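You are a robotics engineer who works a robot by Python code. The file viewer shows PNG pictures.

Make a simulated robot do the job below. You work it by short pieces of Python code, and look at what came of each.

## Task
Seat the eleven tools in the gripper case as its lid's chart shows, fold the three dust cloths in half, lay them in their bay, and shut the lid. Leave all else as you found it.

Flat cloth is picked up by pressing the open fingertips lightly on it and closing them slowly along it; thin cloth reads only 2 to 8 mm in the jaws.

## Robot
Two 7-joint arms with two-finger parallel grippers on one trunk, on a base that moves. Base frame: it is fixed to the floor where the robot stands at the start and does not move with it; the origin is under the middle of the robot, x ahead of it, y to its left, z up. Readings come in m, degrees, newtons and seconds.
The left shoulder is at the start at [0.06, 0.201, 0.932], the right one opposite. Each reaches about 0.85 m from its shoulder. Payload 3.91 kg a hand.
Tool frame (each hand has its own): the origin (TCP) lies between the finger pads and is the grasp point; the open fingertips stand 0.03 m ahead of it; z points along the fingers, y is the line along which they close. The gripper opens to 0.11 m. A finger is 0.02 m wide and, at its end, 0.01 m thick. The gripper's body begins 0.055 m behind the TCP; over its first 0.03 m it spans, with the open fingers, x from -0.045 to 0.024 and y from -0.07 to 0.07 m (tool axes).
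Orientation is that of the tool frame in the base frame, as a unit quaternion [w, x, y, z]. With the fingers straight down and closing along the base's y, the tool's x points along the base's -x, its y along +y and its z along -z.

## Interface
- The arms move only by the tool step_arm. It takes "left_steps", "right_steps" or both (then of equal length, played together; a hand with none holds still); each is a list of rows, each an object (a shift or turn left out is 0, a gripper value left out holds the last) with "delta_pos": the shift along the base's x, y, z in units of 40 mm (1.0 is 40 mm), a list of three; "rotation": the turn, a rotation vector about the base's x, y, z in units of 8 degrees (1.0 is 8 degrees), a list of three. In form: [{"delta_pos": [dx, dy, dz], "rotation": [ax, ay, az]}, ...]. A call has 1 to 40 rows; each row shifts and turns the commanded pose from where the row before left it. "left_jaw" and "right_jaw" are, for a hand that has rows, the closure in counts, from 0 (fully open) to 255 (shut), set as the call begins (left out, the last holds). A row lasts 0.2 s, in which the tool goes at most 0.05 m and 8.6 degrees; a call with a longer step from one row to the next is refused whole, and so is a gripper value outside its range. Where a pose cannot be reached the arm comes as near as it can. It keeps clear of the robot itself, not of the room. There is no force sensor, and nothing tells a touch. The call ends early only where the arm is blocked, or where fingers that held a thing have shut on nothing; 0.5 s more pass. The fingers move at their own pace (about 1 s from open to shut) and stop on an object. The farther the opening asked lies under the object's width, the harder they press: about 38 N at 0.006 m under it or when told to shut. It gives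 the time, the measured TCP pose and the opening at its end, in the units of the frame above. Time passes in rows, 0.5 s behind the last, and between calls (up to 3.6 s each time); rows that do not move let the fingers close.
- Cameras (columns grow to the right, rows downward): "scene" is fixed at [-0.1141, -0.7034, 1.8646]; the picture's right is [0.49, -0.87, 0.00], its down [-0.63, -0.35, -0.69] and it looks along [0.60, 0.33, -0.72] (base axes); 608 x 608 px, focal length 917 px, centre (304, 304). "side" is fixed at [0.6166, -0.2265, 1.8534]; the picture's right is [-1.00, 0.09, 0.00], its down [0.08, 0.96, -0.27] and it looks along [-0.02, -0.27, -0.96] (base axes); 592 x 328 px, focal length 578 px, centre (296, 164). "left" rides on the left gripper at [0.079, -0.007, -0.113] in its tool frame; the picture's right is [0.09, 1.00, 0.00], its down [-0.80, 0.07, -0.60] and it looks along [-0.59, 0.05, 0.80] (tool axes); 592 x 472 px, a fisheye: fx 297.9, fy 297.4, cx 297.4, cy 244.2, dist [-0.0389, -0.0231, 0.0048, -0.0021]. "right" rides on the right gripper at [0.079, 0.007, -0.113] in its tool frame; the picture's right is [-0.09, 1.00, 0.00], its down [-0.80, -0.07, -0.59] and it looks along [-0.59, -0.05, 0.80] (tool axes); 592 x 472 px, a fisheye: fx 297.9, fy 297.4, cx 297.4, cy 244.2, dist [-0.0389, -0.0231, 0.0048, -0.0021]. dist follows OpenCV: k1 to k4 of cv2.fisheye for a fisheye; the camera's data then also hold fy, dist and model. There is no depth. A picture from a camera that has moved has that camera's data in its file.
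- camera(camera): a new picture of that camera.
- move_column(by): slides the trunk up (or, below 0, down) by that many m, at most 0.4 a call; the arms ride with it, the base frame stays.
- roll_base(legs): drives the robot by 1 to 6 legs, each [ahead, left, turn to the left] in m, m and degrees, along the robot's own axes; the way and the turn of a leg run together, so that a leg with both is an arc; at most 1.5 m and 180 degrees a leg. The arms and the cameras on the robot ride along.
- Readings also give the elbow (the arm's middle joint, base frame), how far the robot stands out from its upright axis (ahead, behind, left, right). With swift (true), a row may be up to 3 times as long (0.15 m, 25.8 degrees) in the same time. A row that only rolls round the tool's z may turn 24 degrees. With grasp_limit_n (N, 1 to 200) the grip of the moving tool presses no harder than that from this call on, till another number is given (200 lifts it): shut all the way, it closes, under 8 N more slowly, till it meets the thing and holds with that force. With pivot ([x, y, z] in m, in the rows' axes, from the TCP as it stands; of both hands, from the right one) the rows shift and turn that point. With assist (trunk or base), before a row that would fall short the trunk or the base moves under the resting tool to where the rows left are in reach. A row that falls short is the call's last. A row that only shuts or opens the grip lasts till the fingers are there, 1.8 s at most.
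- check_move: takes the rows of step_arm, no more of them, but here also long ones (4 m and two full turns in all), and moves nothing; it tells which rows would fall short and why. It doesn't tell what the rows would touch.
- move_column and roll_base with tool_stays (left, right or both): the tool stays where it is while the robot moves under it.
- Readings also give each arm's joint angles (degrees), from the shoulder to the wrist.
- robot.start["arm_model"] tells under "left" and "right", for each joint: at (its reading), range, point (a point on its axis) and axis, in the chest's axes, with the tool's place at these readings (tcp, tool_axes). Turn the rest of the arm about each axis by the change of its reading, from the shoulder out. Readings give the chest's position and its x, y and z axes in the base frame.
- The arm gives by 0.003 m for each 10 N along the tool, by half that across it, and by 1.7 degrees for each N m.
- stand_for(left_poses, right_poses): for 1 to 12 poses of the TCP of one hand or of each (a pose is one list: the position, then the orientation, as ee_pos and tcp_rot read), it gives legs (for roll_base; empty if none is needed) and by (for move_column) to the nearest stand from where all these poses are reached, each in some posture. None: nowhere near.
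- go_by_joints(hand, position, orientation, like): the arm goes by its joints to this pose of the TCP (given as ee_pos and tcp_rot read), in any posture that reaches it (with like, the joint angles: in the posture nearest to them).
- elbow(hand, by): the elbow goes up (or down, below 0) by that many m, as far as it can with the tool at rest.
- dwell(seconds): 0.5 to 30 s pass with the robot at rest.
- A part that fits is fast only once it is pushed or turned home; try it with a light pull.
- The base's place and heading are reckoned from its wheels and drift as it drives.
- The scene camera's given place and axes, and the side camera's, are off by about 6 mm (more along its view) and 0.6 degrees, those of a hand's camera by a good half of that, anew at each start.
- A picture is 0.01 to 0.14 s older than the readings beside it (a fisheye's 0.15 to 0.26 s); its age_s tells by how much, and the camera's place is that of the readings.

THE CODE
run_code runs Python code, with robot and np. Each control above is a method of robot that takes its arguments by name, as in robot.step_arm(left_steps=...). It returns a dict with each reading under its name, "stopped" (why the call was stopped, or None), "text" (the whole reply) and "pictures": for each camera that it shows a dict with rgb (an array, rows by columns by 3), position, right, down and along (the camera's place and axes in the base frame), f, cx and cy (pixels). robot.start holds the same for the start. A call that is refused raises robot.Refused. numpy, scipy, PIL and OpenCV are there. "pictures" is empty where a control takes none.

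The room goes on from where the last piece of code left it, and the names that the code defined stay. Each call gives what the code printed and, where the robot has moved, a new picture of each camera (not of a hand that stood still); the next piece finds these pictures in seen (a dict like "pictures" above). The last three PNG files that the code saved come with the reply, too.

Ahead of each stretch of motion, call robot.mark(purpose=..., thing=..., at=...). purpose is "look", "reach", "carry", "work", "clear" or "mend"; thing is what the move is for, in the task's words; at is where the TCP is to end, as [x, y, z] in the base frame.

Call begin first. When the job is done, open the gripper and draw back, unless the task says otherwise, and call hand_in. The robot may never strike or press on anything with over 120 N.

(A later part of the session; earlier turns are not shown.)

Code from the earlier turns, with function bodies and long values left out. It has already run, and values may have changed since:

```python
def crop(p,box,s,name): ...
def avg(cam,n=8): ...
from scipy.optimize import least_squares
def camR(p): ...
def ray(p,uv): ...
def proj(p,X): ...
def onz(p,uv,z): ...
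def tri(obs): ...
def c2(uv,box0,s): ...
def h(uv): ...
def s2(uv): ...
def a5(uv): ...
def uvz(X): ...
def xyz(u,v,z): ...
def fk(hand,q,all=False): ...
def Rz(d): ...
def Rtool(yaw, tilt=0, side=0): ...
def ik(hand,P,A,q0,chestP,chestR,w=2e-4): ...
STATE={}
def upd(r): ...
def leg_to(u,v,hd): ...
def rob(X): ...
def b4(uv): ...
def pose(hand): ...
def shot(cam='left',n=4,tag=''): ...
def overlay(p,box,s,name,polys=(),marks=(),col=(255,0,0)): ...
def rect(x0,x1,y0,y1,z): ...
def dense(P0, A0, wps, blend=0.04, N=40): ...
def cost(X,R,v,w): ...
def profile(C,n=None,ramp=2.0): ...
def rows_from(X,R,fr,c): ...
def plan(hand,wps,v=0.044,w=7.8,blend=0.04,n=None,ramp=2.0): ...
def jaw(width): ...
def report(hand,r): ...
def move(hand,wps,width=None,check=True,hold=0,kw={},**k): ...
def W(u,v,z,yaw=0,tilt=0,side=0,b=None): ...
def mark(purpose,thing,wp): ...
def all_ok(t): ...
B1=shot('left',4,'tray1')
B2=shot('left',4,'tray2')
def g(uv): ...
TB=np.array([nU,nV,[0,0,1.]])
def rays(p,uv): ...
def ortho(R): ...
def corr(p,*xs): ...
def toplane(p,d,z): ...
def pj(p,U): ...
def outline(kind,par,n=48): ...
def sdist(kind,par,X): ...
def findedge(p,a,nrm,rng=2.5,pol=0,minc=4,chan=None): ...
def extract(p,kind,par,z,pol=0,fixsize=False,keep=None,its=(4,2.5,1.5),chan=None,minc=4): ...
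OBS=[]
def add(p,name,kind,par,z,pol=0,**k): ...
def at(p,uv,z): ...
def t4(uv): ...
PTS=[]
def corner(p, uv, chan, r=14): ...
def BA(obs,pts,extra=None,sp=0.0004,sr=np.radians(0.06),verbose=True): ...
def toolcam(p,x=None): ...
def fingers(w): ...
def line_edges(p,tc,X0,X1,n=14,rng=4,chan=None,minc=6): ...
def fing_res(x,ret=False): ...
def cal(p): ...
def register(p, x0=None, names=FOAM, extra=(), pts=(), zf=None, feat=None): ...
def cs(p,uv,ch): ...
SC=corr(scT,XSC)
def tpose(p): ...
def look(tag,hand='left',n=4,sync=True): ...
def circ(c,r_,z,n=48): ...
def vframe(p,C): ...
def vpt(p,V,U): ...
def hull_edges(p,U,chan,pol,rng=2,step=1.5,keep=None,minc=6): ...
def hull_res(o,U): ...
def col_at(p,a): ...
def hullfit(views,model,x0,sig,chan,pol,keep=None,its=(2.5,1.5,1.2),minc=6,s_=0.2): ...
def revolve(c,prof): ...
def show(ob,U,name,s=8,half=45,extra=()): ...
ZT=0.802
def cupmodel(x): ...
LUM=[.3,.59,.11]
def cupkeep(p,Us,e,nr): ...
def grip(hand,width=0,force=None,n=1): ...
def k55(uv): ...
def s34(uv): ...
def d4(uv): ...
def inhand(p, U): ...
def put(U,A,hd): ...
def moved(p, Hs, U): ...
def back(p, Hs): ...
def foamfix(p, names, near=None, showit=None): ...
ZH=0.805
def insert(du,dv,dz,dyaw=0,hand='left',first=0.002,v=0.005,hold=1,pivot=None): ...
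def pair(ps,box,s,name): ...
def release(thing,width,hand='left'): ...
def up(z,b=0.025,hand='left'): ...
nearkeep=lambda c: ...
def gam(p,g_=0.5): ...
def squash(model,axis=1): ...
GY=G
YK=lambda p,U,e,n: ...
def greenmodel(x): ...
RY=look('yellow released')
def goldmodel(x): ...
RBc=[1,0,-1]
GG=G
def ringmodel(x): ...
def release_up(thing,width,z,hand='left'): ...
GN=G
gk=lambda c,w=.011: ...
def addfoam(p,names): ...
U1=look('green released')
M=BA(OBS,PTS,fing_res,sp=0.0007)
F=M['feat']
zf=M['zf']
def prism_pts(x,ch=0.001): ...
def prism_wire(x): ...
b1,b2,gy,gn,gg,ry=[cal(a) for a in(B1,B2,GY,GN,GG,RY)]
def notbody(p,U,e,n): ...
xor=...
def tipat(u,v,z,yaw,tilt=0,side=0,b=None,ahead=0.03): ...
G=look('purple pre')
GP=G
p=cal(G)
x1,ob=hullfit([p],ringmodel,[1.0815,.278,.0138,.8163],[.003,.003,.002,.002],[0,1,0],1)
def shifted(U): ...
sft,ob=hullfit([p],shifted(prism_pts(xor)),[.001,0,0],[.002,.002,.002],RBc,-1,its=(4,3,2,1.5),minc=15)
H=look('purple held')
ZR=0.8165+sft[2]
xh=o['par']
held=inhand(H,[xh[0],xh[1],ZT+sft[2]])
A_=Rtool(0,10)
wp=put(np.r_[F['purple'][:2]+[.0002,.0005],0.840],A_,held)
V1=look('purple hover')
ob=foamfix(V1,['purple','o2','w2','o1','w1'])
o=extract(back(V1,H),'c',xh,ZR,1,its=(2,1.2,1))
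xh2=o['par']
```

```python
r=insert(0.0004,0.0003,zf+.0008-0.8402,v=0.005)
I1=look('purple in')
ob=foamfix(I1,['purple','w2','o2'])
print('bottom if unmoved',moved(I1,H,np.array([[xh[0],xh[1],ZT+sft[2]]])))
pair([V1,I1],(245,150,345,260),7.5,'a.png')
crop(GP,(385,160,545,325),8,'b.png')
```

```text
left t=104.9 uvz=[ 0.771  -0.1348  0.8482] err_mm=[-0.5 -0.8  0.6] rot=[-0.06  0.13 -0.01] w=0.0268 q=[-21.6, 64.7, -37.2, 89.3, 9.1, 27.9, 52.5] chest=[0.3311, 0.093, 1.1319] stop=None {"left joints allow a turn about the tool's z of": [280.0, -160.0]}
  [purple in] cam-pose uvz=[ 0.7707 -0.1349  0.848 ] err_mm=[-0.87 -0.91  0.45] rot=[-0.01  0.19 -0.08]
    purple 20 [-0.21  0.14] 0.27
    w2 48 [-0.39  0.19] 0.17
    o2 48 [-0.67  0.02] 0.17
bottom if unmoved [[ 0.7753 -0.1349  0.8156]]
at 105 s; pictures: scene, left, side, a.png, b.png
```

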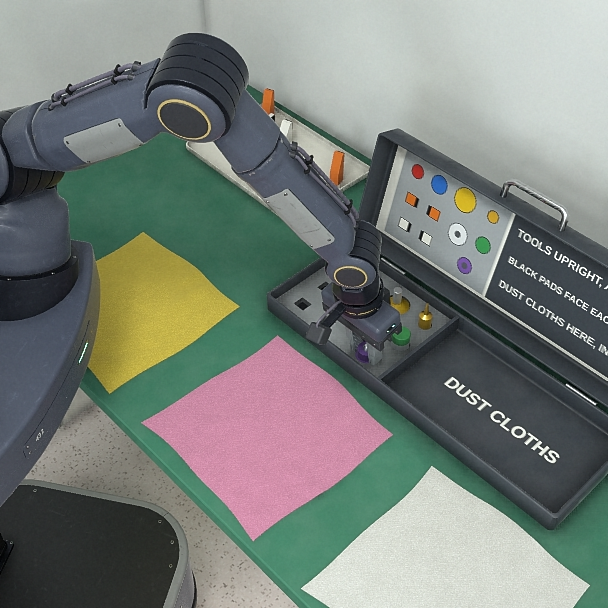

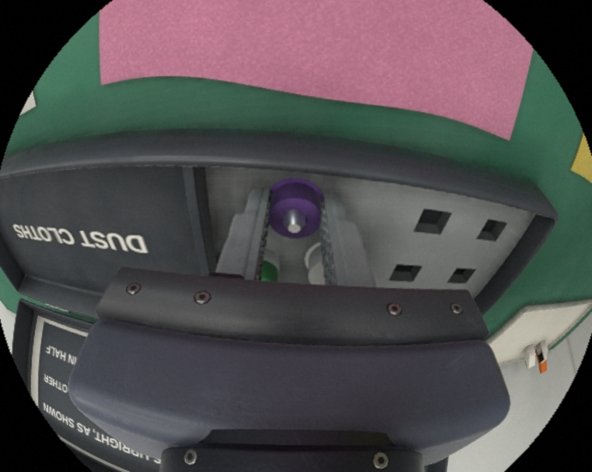

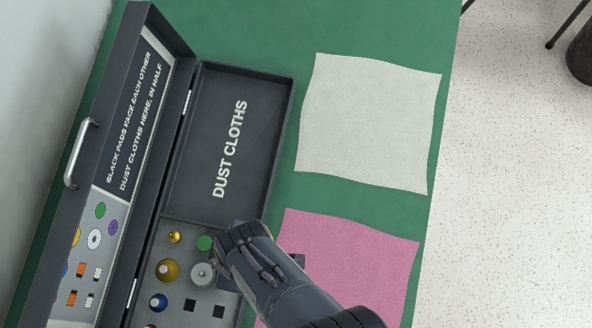

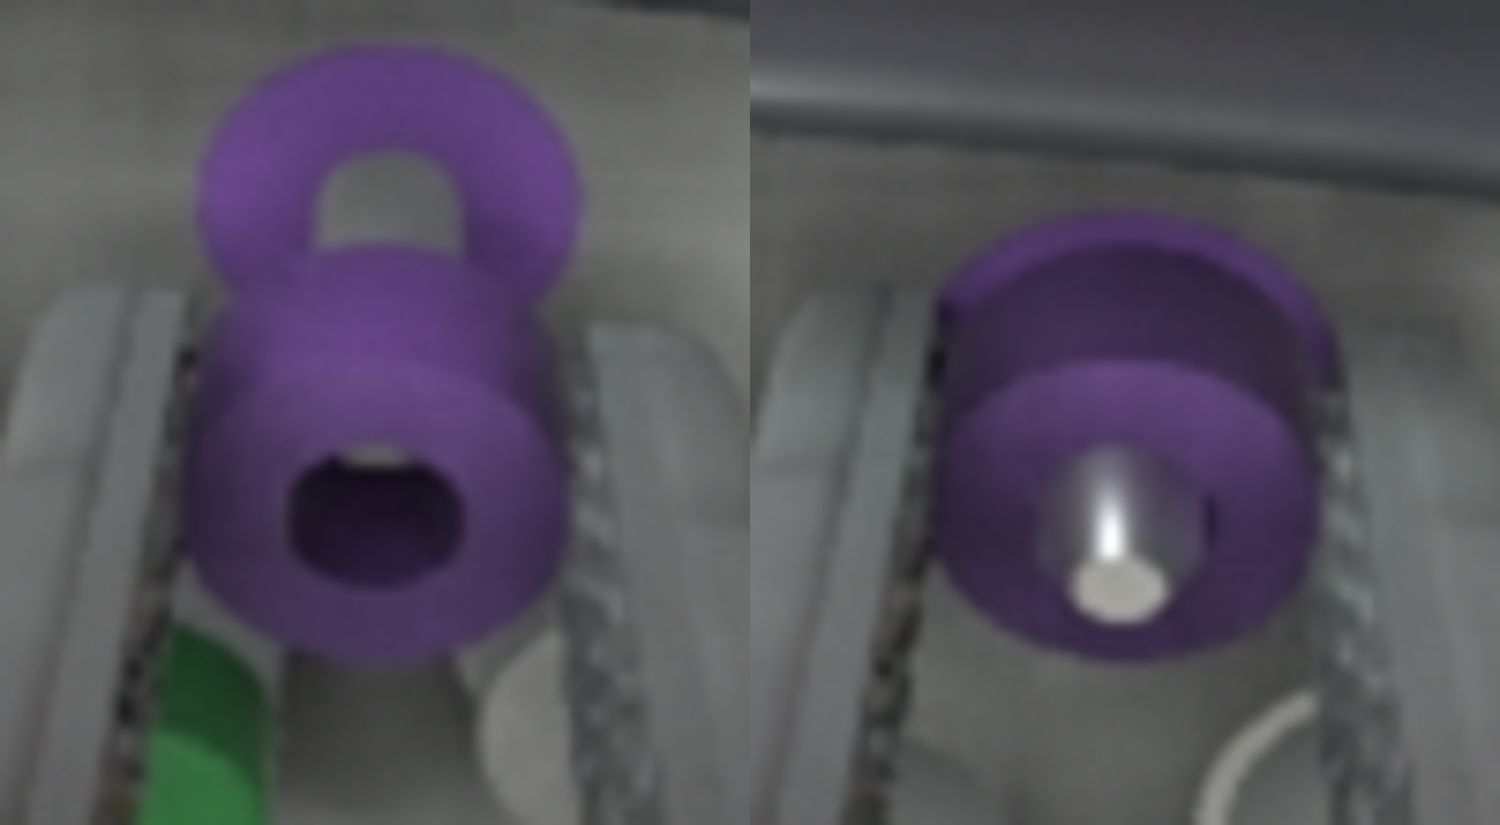

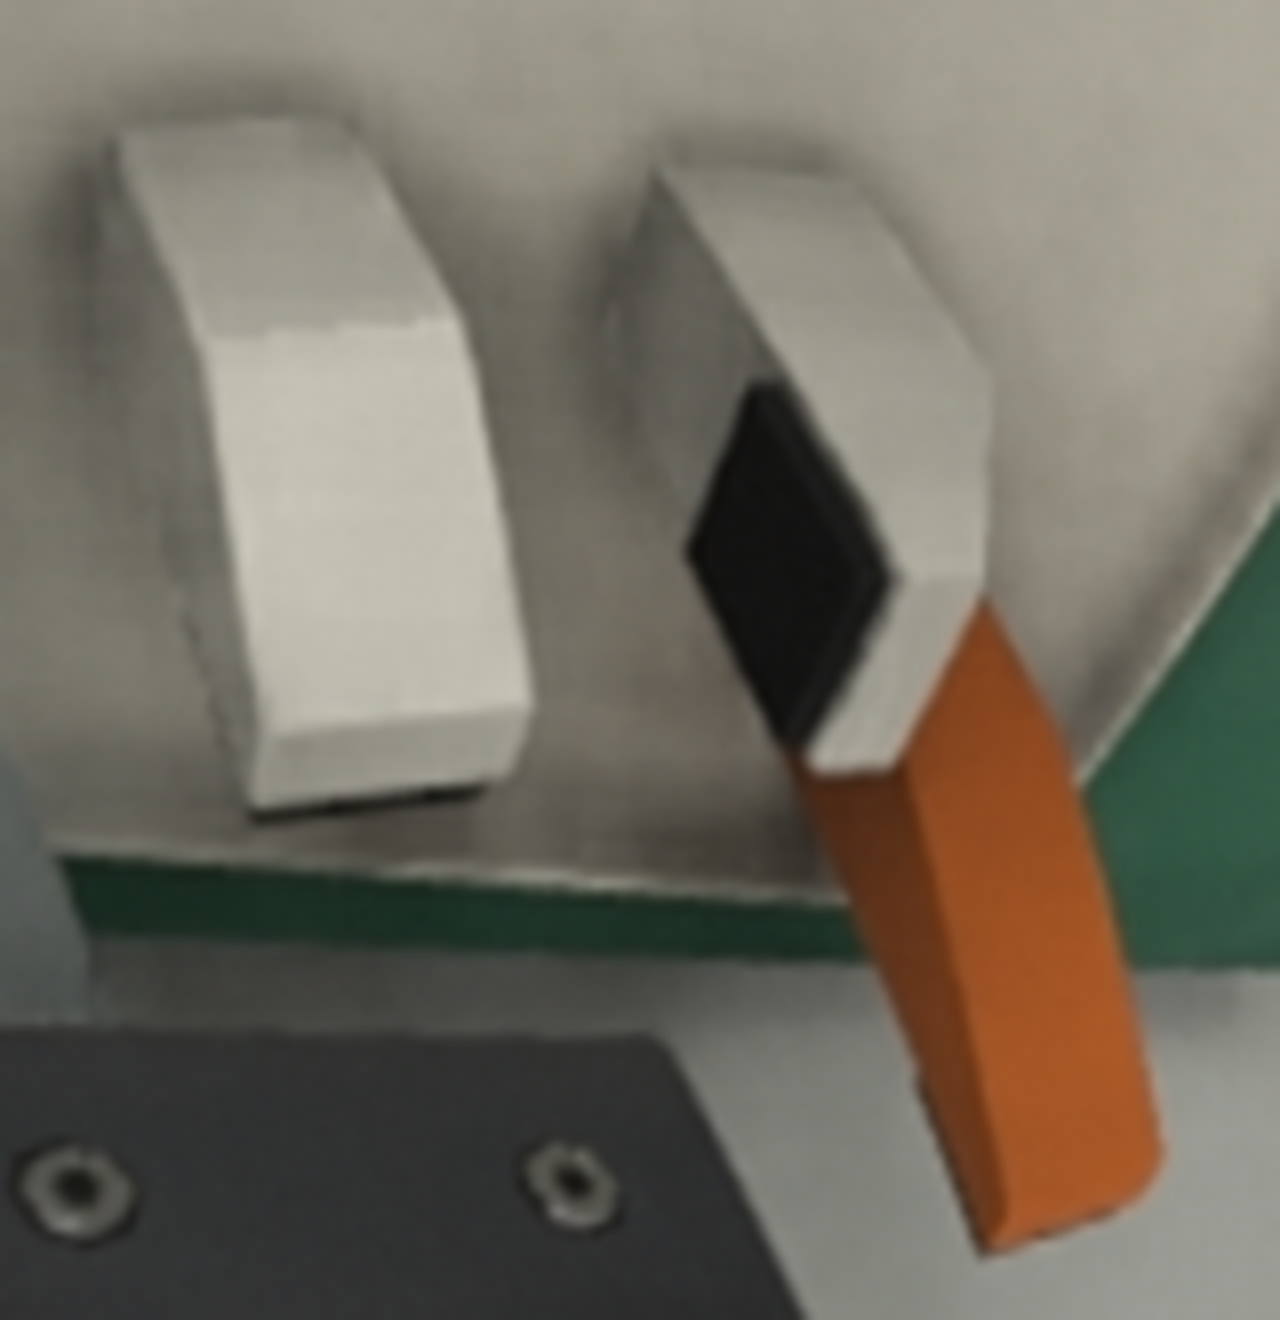

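```python
release_up('purple ring',0.040,0.895); U1=look('purple released')
gp=cal(GP); gp['position']=gp['position']-TB.T@sft
def q8(uv): return c2(uv,(385,160),8)
def q11(uv): return c2(uv,(270,190),11)
def cornerfit(obs,x0,sig):
    x0=np.array(x0,float); sig=np.array(sig,float); fr=sig>0
    def f(y):
        x=x0.copy(); x[fr]=y; U=prism_pts(x); return np.r_[np.concatenate([(pj(p,U[i])-np.array(uv))/.5 for p,i,uv in obs]),(y-x0[fr])/sig[fr]]
    r_=least_squares(f,x0[fr],x_scale=1e-3,loss='soft_l1'); x=x0.copy(); x[fr]=r_.x; print(x,np.degrees(x[2]),'res',np.round(np.abs(r_.fun[:2*len(obs)]).mean()*.5,2)); return x
xw2=cornerfit([(gp,i,q8(uv)) for i,uv in {4:(120,135),5:(345,122),8:(203,342),9:(460,317),12:(268,735),13:(530,707),10:(250,808),11:(510,778)}.items()]+[(b2,i,q11(uv)) for i,uv in {8:(145,317),9:(365,317),10:(157,683),11:(393,672),12:(150,617),13:(388,607)}.items()],[1.066,.343,.25,.0098,.0088,.0245,.044,.0066],[.005,.005,.3,.0005,.0005,.003,.003,.001])
xw1=cornerfit([(gp,i,q8(uv)) for i,uv in {6:(657,160),4:(850,180),8:(993,385),12:(982,575),10:(900,580),11:(808,768),13:(897,770)}.items()]+[(b2,i,q11(uv)) for i,uv in {10:(742,505),11:(712,697),13:(802,700),12:(832,510),8:(953,370),9:(932,560)}.items()],np.r_[1.057,.386,-1.45,xw2[3:]],[.005,.005,.3,.0003,.0003,.001,.001,.0005])
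xol=cornerfit([(gp,i,q8(uv)) for i,uv in {12:(1008,1228),10:(992,1250),13:(1165,1160),11:(1135,1200),9:(1062,730)}.items()]+[(b2,i,q11(uv)) for i,uv in {4:(975,632),5:(1155,607)}.items()],np.r_[1.09,.42,.35,xor[3:]],[.01,.01,.3,0,0,0,0,0])
def wires(*xs): return [w@TB for x in xs for w in prism_wire(x)]
overlay(gp,(385,160,545,325),6,'a.png',wires(xw2,xw1,xol)); overlay(SC,(250,80,305,150),15,'b.png',wires(xw2,xw1,xol))
crop(U1,(150,80,520,300),4,'c.png')
```

```text
left t=106.7 uvz=[ 0.7719 -0.1341  0.8951] err_mm=[1.3 0.8 0.1] rot=[0.02 0.04 0.07] w=0.0399 q=[-24.9, 58.9, -39.5, 90.8, 7.8, 32.8, 52.6] chest=[0.3315, 0.0931, 1.1319] stop=None {"left joints allow a turn about the tool's z of": [270.0, -160.0]}
  [purple released] cam-pose uvz=[ 0.7718 -0.1342  0.8951] err_mm=[1.16 0.67 0.12] rot=[0.04 0.01 0.01]
[1.0646 0.3435 0.2429 0.0097 0.0087 0.0232 0.0436 0.0064] 13.918754354945914 res 0.26
[ 1.0593  0.3873 -1.402   0.0097  0.0087  0.0245  0.0435  0.007 ] -80.32742428480252 res 0.44
[1.0943 0.4243 0.3357 0.0097 0.0087 0.0245 0.0601 0.0066] 19.23511765149899 res 0.52
at 107 s; pictures: scene, left, side, a.png, b.png, c.png
```

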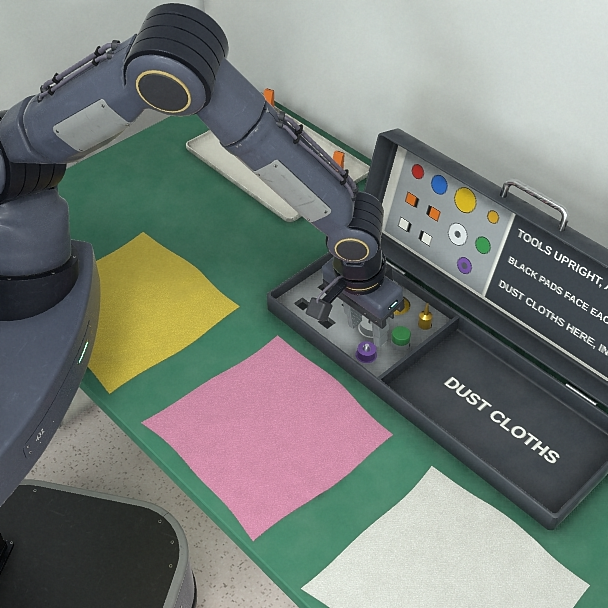

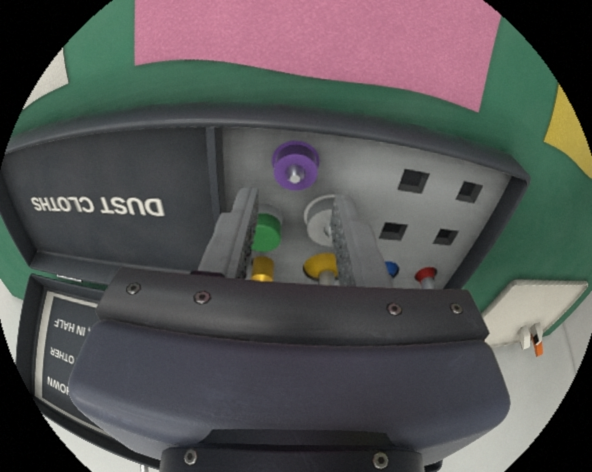

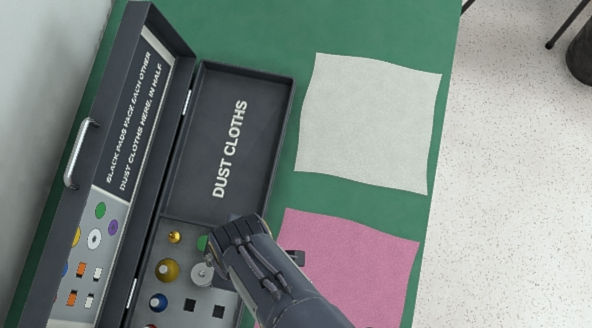

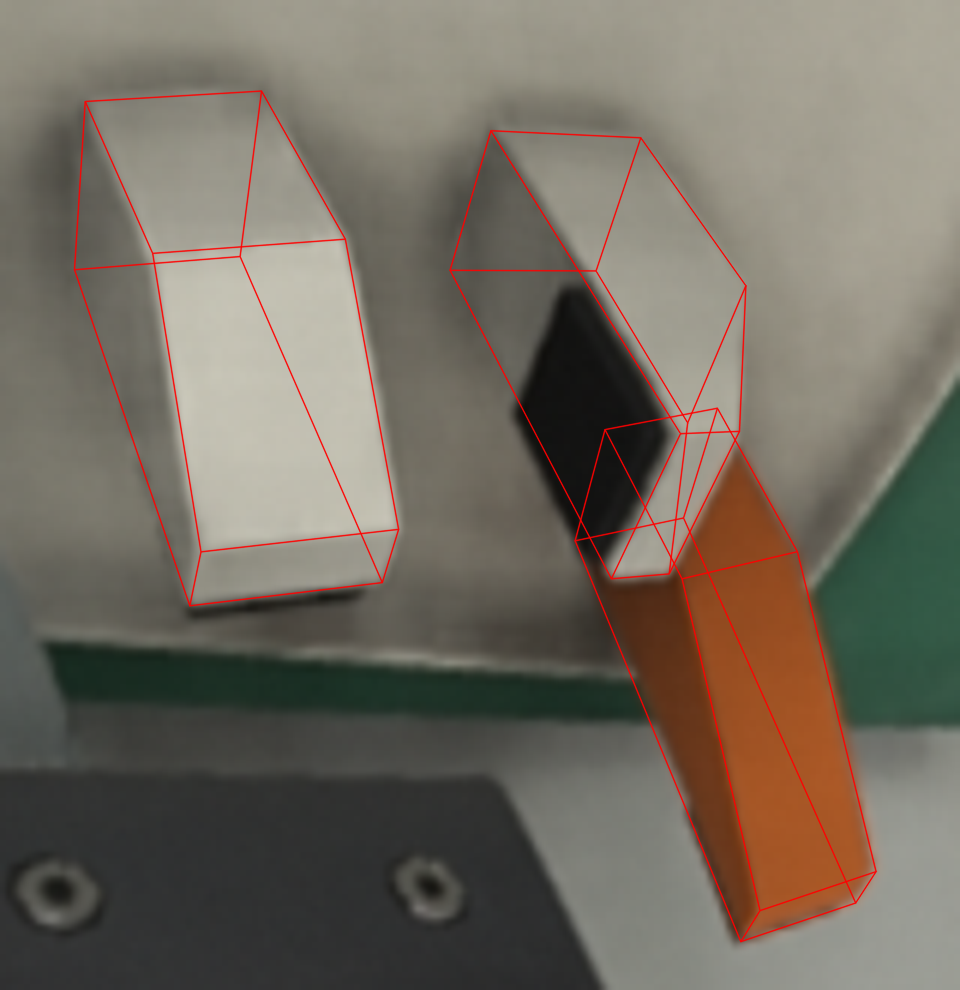

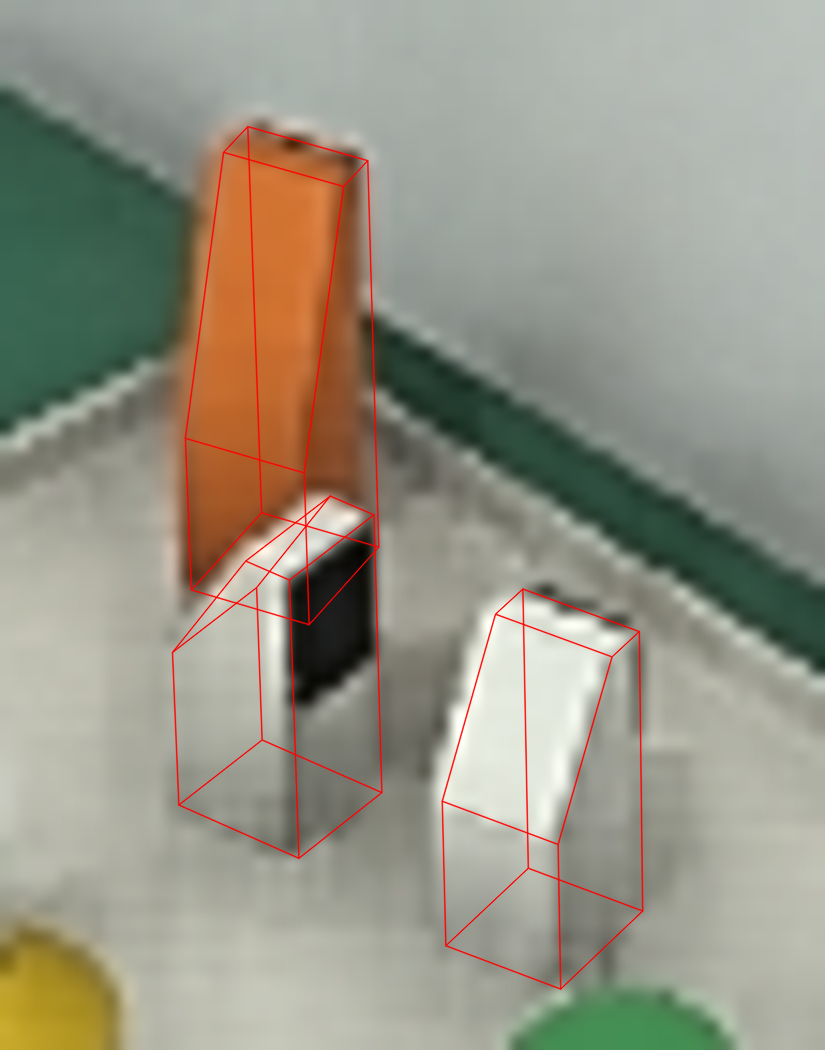

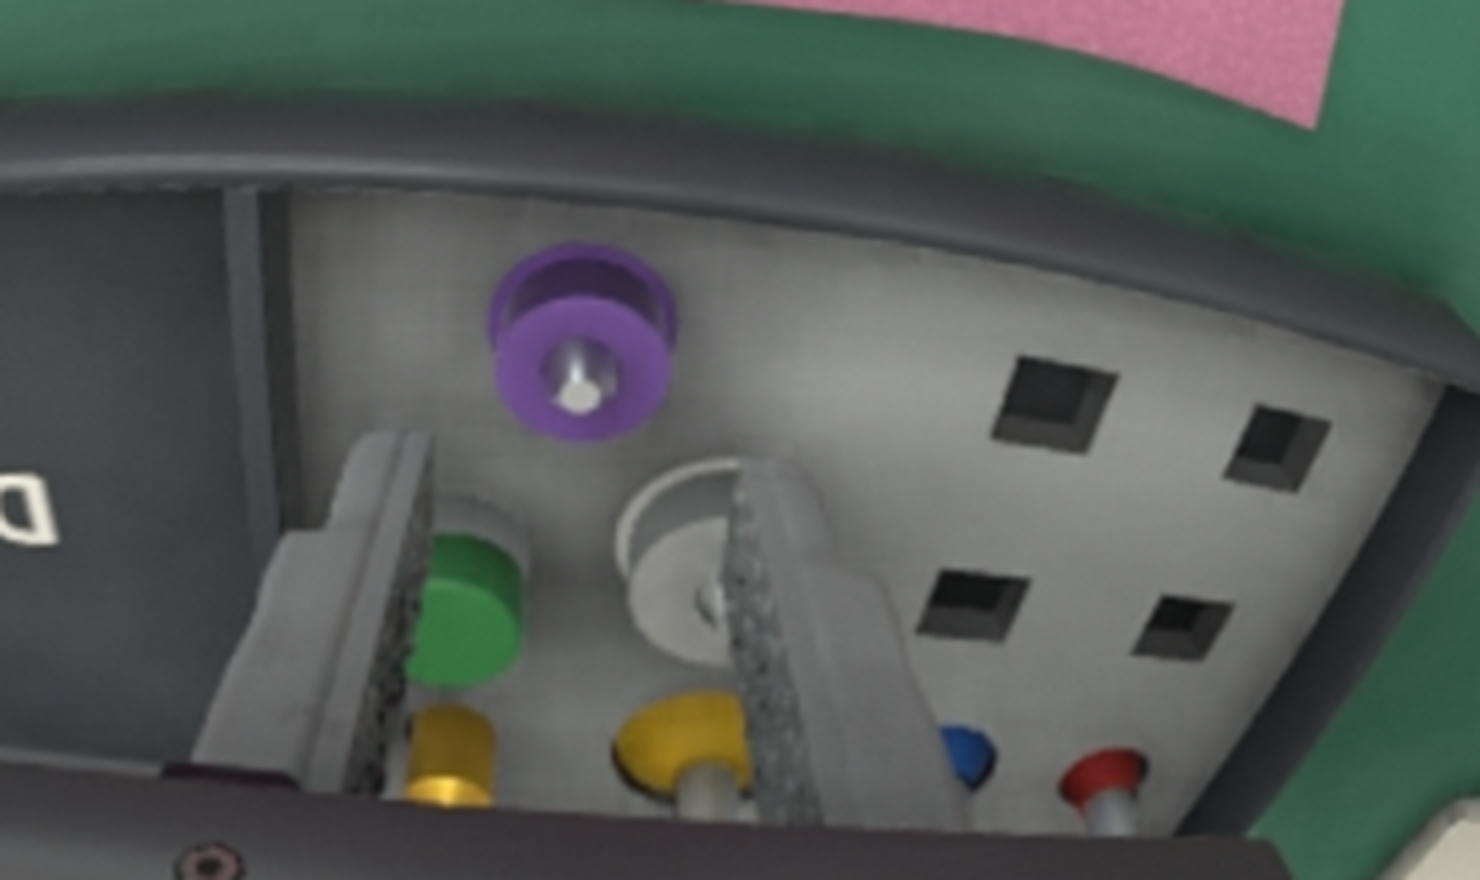

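```python
yw=np.degrees(xw1[2]); wp=W(xw1[0],xw1[1],0.847,yw); mark('reach','white padded finger',wp)
r=move('left',[W(.85,.12,.912,-30,4,b=.06),W(xw1[0],xw1[1],.912,yw,b=.018),wp],width=0.034,hold=2); G=look('w1 pre'); GW1=G
overlay(cal(G),(235,150,355,280),9,'a.png',wires(xw1,xw2))
```

```text
left t=111.6 uvz=[1.0593 0.3866 0.8469] err_mm=[-0.1 -0.7 -0.1] rot=[-0.14  0.33  0.29] w=0.0342 q=[69.8, 55.3, -0.6, 49.1, -7.2, 57.1, -90.5] chest=[0.333, 0.0944, 1.1319] stop=None {"left joints allow a turn about the tool's z of": [90.0, -280.0]}
  [w1 pre] cam-pose uvz=[1.0597 0.3858 0.8471] err_mm=[ 0.41 -1.54  0.05] rot=[-0.35  0.27  0.25]
at 112 s; pictures: scene, left, side, a.png
```

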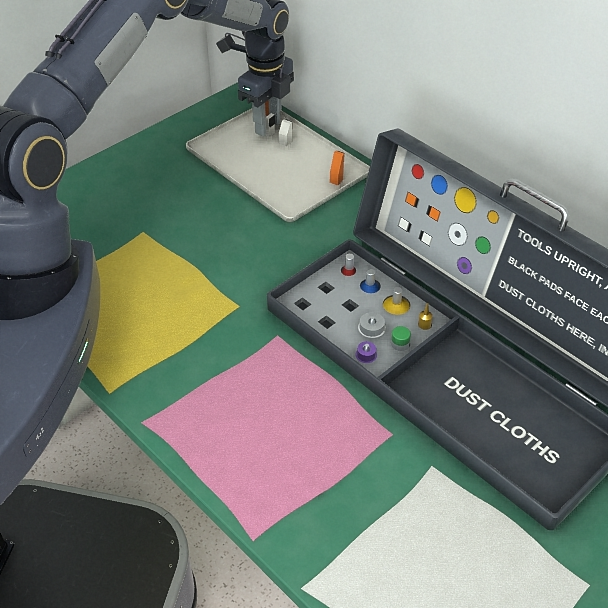

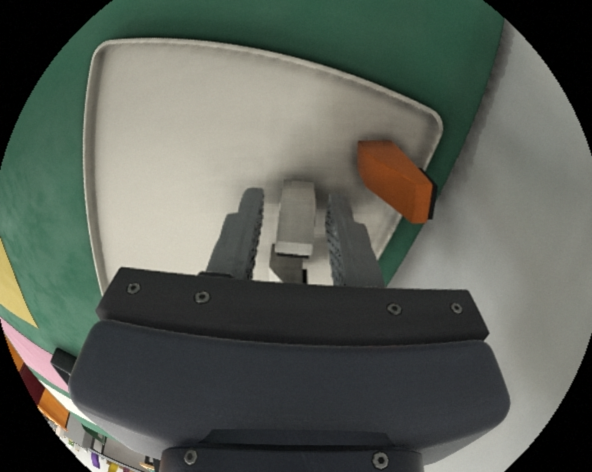

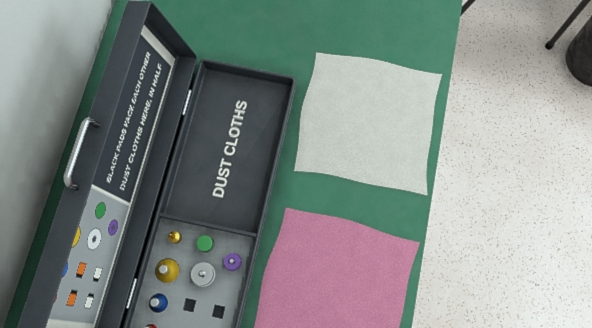

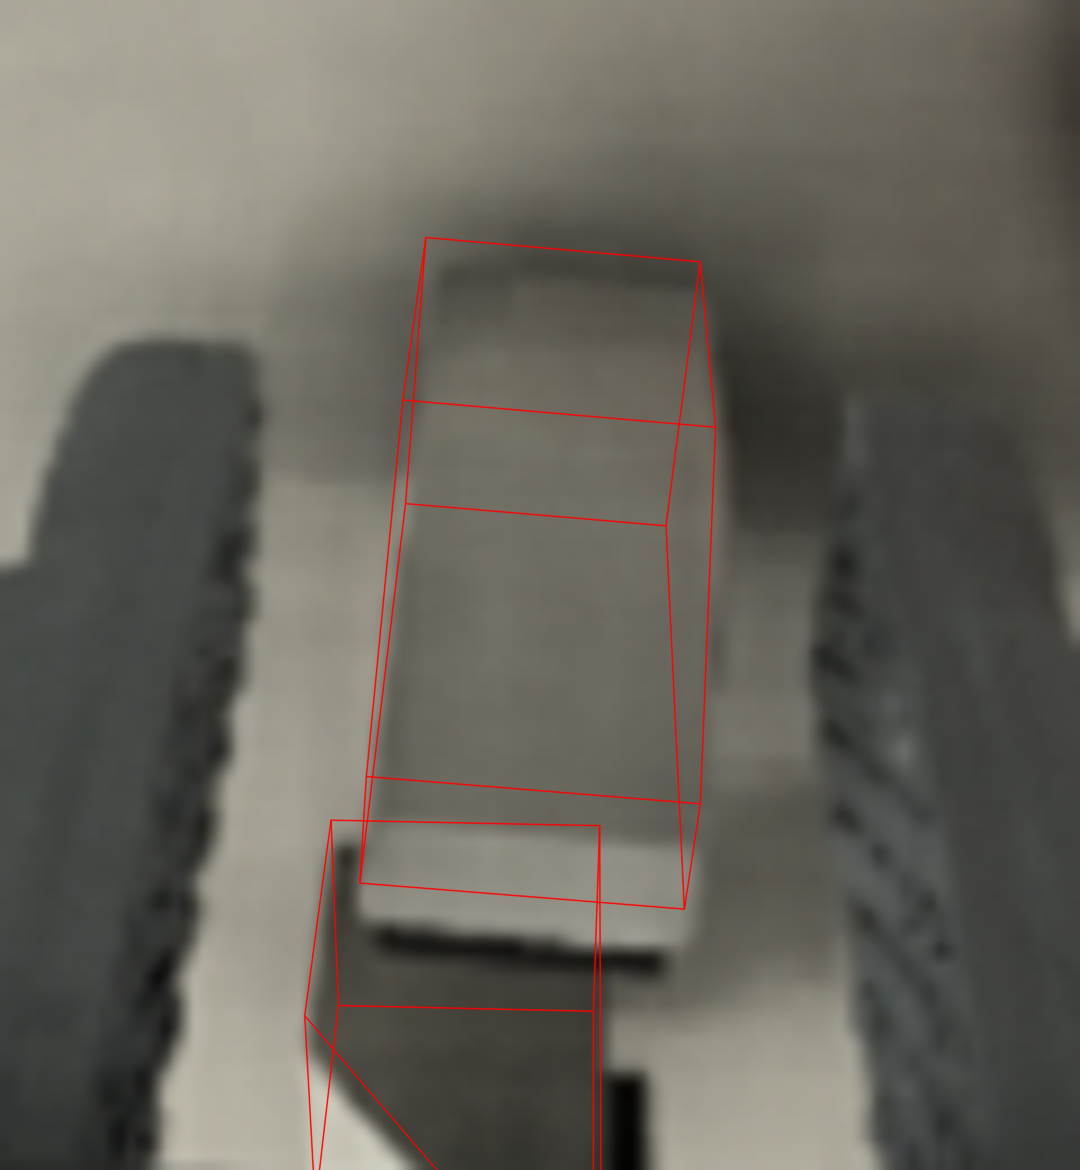

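```python
def edgefit(p,x0,edges,sig=(.003,.003,.02,.0007),its=(5,2.5,1.5),verbose=True):
    # edges: (i,j,pol,chan) with pol the sign of the change going down the picture / to the right; params du,dv,dyaw,dz
    def U_(d): x=np.array(x0,float); x[:3]+=d[:3]; return prism_pts(x)+[0,0,d[3]]
    d=np.zeros(4); sig=np.array(sig)
    for rng in its:
        U=U_(d); ob=[]
        for i,j,pol,ch,*tr in edges:
            t0,t1=tr[0] if tr else (.15,.85)
            X=U[i]+np.linspace(t0,t1,14)[:,None]*(U[j]-U[i]); a=pj(p,X); T_=pj(p,X+1e-3*(U[j]-U[i]))-a; nr=np.c_[-T_[:,1],T_[:,0]]; nr/=np.linalg.norm(nr,axis=1)[:,None]
            if nr[0][np.argmax(np.abs(nr[0]))]<0: nr=-nr
            e,ok,g1=findedge(p,a,nr,rng,pol,3,ch)
            if ok.sum()>5: ob.append((i,j,e[ok],rays(p,e[ok])@(TB@camR(p)).T))
        o=TB@p['position']
        def f(d,raw=False):
            U=U_(d); R=[]
            for i,j,e,D in ob: n=np.cross(U[i]-o,U[j]-o); R.append(D@n/np.linalg.norm(n)*298)
            return R if raw else np.r_[np.concatenate(R)/.6,d/sig]
        d=least_squares(f,d,x_scale=1e-3,loss='soft_l1').x
    x=np.array(x0,float); x[:3]+=d[:3]
    if verbose: print('  edgefit',np.round(x[:2],5),'yaw',round(np.degrees(x[2]),2),'dz',round(d[3]*1e3,2),[(i,j,len(e),round(float(np.median(r_)),2)) for (i,j,e,D),r_ in zip(ob,f(d,True))])
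    return x,d[3]
x1=xw1.copy(); x1[1]-=.002; x1[0]+=.0005
EW=[(4,5,1,LUM),(12,13,1,LUM),(10,11,-1,LUM),(8,12,0,LUM),(9,13,0,LUM)]
x1,dz1=edgefit(cal(G),x1,EW,its=(3,2,1.5))
r=grip('left',0,12); H=look('w1 held')
xh,dzh=edgefit(cal(H),x1,EW[:3],sig=(.003,.003,.02,.0005),its=(3,2,1.5))
print(inhand(H,[xh[0],xh[1],ZT+dzh]), 'hand yaw',np.degrees(np.arctan2(*(-TB@tpose(H)[1][:,0])[[1,0]])))
overlay(cal(H),(235,150,355,280),9,'a.png',[w+[0,0,dzh] for w in wires(xh)])
```

```text
edgefit [1.0602 0.3857] yaw -80.85 dz 1.44 [(4, 5, 14, -0.26), (12, 13, 14, 0.19), (10, 11, 14, -0.06), (8, 12, 14, 0.03), (9, 13, 14, -0.06)]
left t=113.5 uvz=[1.0592 0.3866 0.8467] err_mm=[-0.6  0.8 -0.4] rot=[0.21 0.21 0.04] w=0.0175 q=[69.7, 55.5, -0.7, 48.7, -7.2, 57.6, -90.4] chest=[0.333, 0.0944, 1.1319] stop=None {"left joints allow a turn about the tool's z of": [90.0, -280.0]}
  [w1 held] cam-pose uvz=[1.0596 0.3858 0.8467] err_mm=[-0.15 -0.   -0.32] rot=[ 0.08  0.32 -0.  ]
  edgefit [1.0602 0.3857] yaw -79.1 dz 1.18 [(4, 5, 14, -0.24), (12, 13, 14, 0.21), (10, 11, 14, -0.05)]
[-0.0001  0.001   0.0435] hand yaw -80.07728874928112
at 114 s; pictures: scene, left, side, a.png
```

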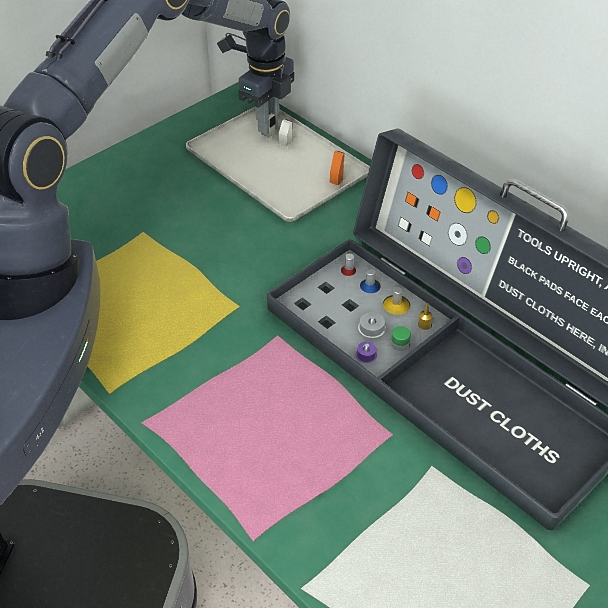

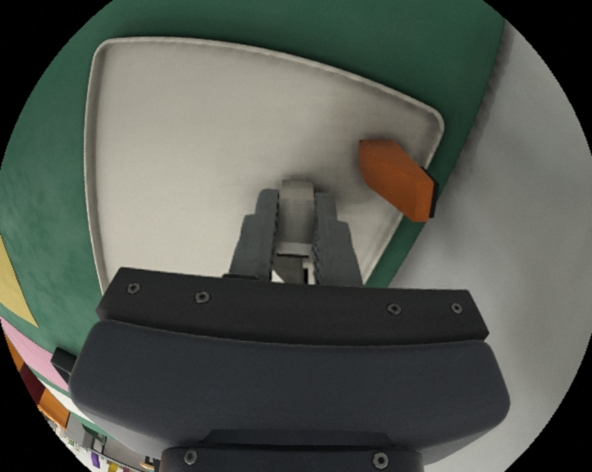

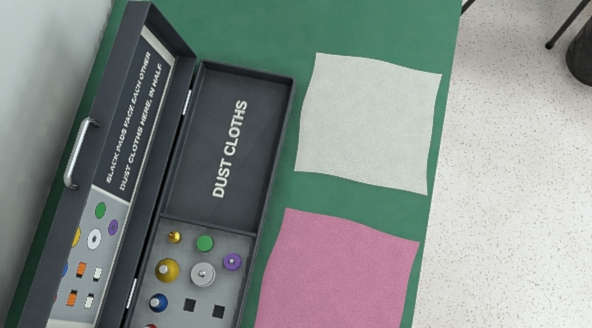

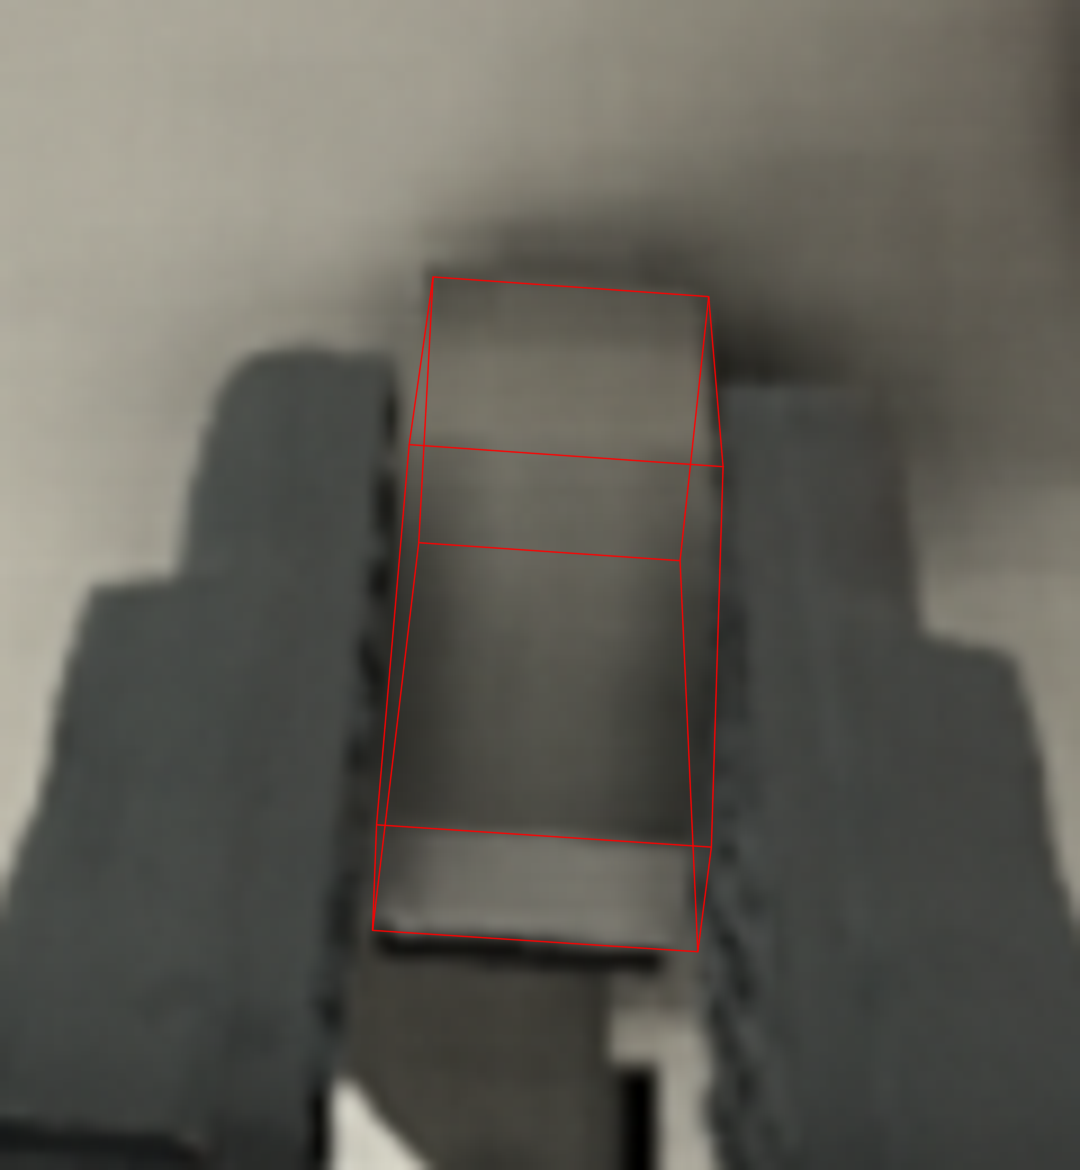

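```python
CYAW=-0.65
held=inhand(H,[xh[0],xh[1],ZT+dzh]); held[1]=0.0001
def hover_report(V1,name,held):
    P,A=tpose(V1); Bm=uvz(P+A@held); hy=np.degrees(np.arctan2(*(-TB@A[:,0])[[1,0]])); print('bottom',Bm,'hand yaw',round(hy,2),'map',F[name][:2]); return Bm
def boxat(P,A,held,a=.0097,b=.0087,up_=.001):
    return [P+A@(held+np.array([sx*a,sy*b,-up_])) for sx,sy in[(1,1),(1,-1),(-1,-1),(-1,1),(1,1)]]
def rectw(par,z): c,s=np.cos(par[4]),np.sin(par[4]); return np.array([[par[0]+c*i*par[2]-s*j*par[3],par[1]+s*i*par[2]+c*j*par[3],z] for i,j in[(1,1),(1,-1),(-1,-1),(-1,1),(1,1)]])@TB
A_=Rtool(-90+CYAW); wp=put(np.r_[F['w1'][:2]+[.0004,-.0008],zf+.004],A_,held); mark('carry','white padded finger',put(np.r_[F['w1'][:2],ZH],A_,held))
r=move('left',[up(.925,.015),W(.84,.14,.915,-88,b=.07),(np.r_[wp[0][:2],.895],A_,.018),wp],hold=3)
V1=look('w1 hover')
ob=foamfix(V1,['w1','w2','o2','o1'])
Bm=hover_report(V1,'w1',held)
edgefit(back(V1,H),xh,EW[:3],sig=(.003,.003,.02,.0005),its=(3,2,1.5))
overlay(cal(V1),(235,145,355,275),9,'a.png',[rectw(F['w1'],zf),boxat(*tpose(V1),held)])
```

```text
left t=118.0 uvz=[0.7813 0.0069 0.8621] err_mm=[-0.7  1.3  0.1] rot=[-0.09 -0.07  0.08] w=0.0175 q=[10.6, 43.2, -11.1, 107.7, -27.2, 25.6, -28.0] chest=[0.332, 0.0934, 1.1319] stop=None {"left joints allow a turn about the tool's z of": [170.0, -280.0]}
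  [w1 hover] cam-pose uvz=[0.7816 0.006  0.8621] err_mm=[-0.35  0.48  0.17] rot=[-0.18 -0.01  0.  ]
    w1 16 [0.08 0.09] 0.22
    w2 31 [0.33 0.53] 0.23
    o2 29 [0.26 0.43] 0.26
    o1 48 [0.31 0.26] 0.17
bottom [0.7817 0.0058 0.8186] hand yaw -90.65 map [0.7817 0.0062]
  edgefit [1.0599 0.3871] yaw -79.24 dz 3.01 [(4, 5, 14, -0.15), (12, 13, 14, 0.33), (10, 11, 14, -0.17)]
at 118 s; pictures: scene, left, side, a.png
```

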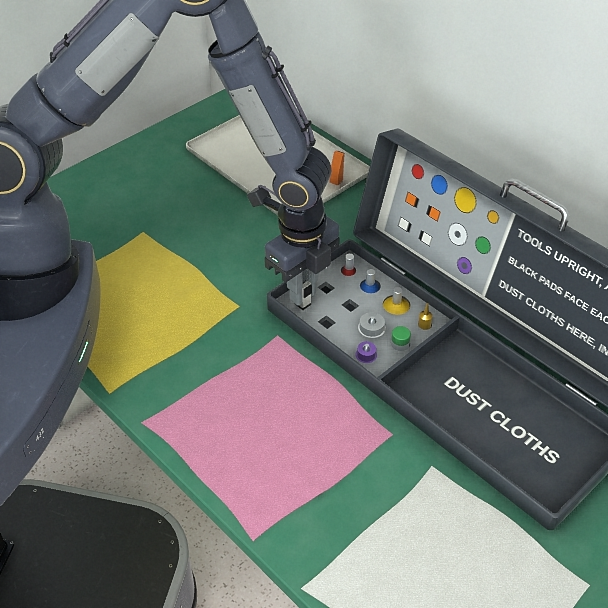

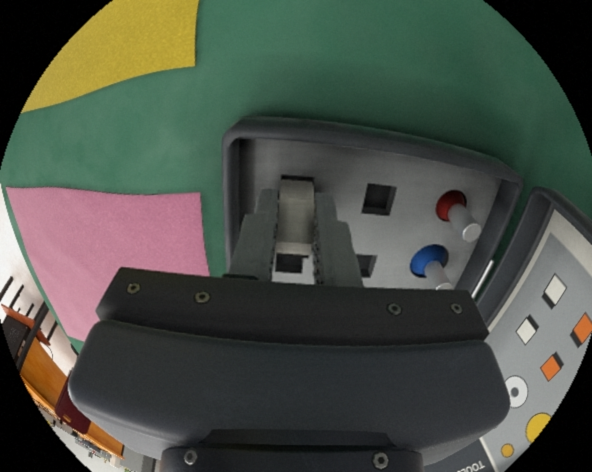

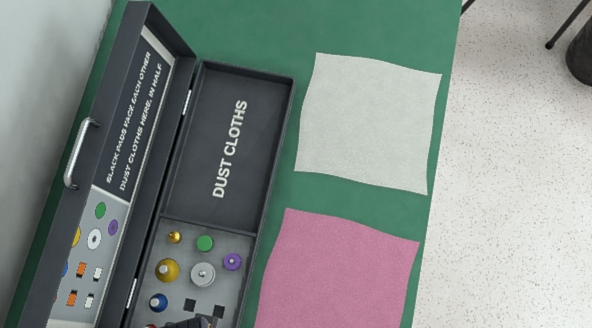

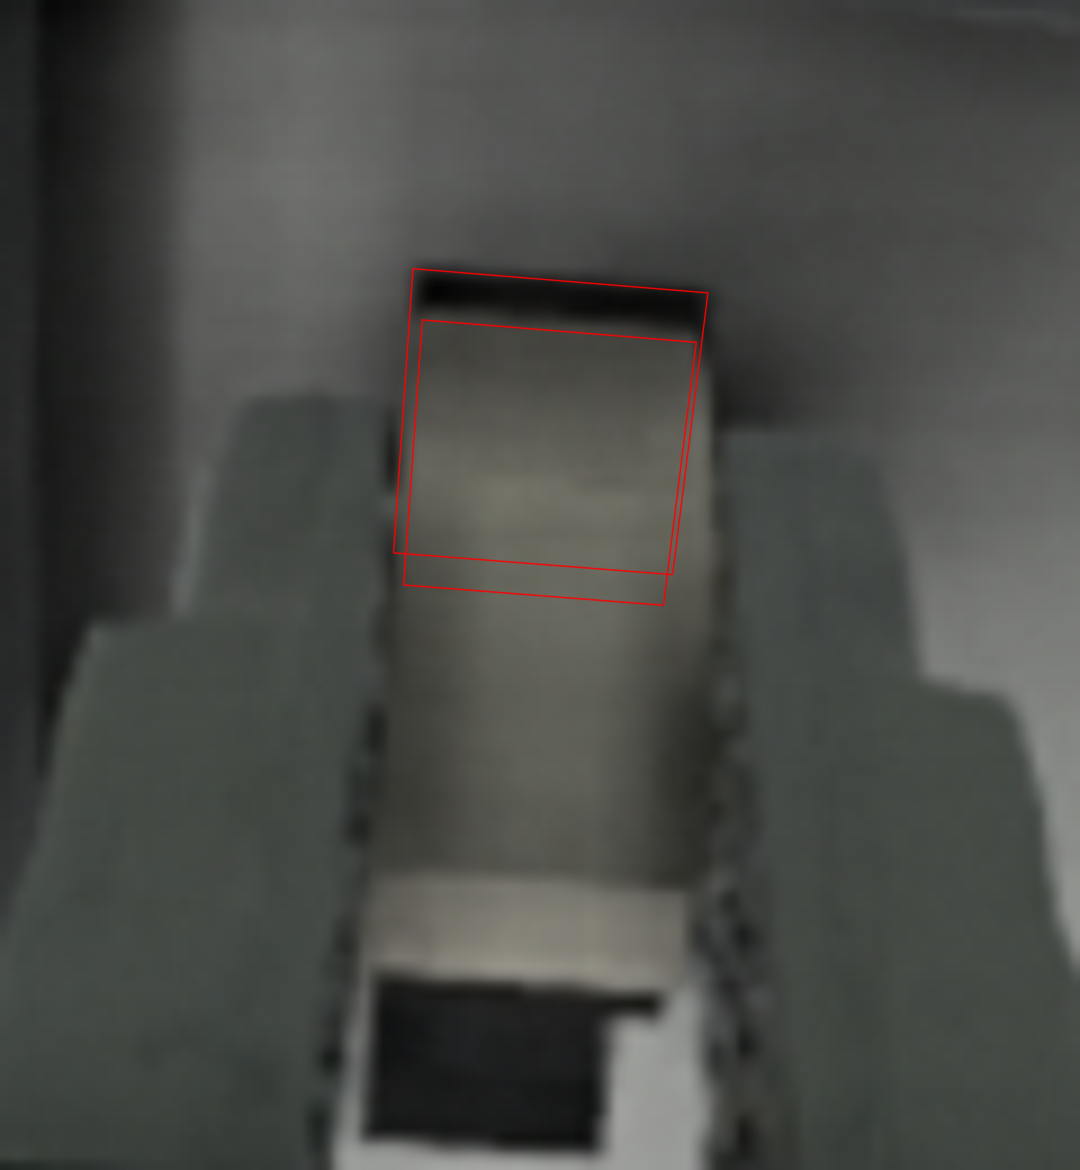

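```python
r=insert(0.0002,0.0006,ZH+.0004-0.8184,v=0.004)
I1=look('w1 in')
ob=foamfix(I1,['o1','w2'])
hover_report(I1,'w1',held)
pair([V1,I1],(250,160,345,270),8,'a.png')
```

```text
left t=119.3 uvz=[0.7819 0.0074 0.8492] err_mm=[0.1 0.7 0.1] rot=[ 0.09 -0.11  0.08] w=0.0175 q=[11.0, 45.3, -11.5, 107.1, -27.5, 23.9, -27.8] chest=[0.332, 0.0933, 1.1319] stop=None {"left joints allow a turn about the tool's z of": [170.0, -280.0]}
  [w1 in] cam-pose uvz=[0.7823 0.0064 0.8493] err_mm=[ 0.49 -0.17  0.2 ] rot=[-0.    0.02  0.01]
    o1 48 [ 0.04 -0.69] 0.21
    w2 34 [-0.08 -0.67] 0.32
bottom [0.7824 0.0062 0.8058] hand yaw -90.63 map [0.7817 0.0062]
at 119 s; pictures: scene, left, side, a.png
```

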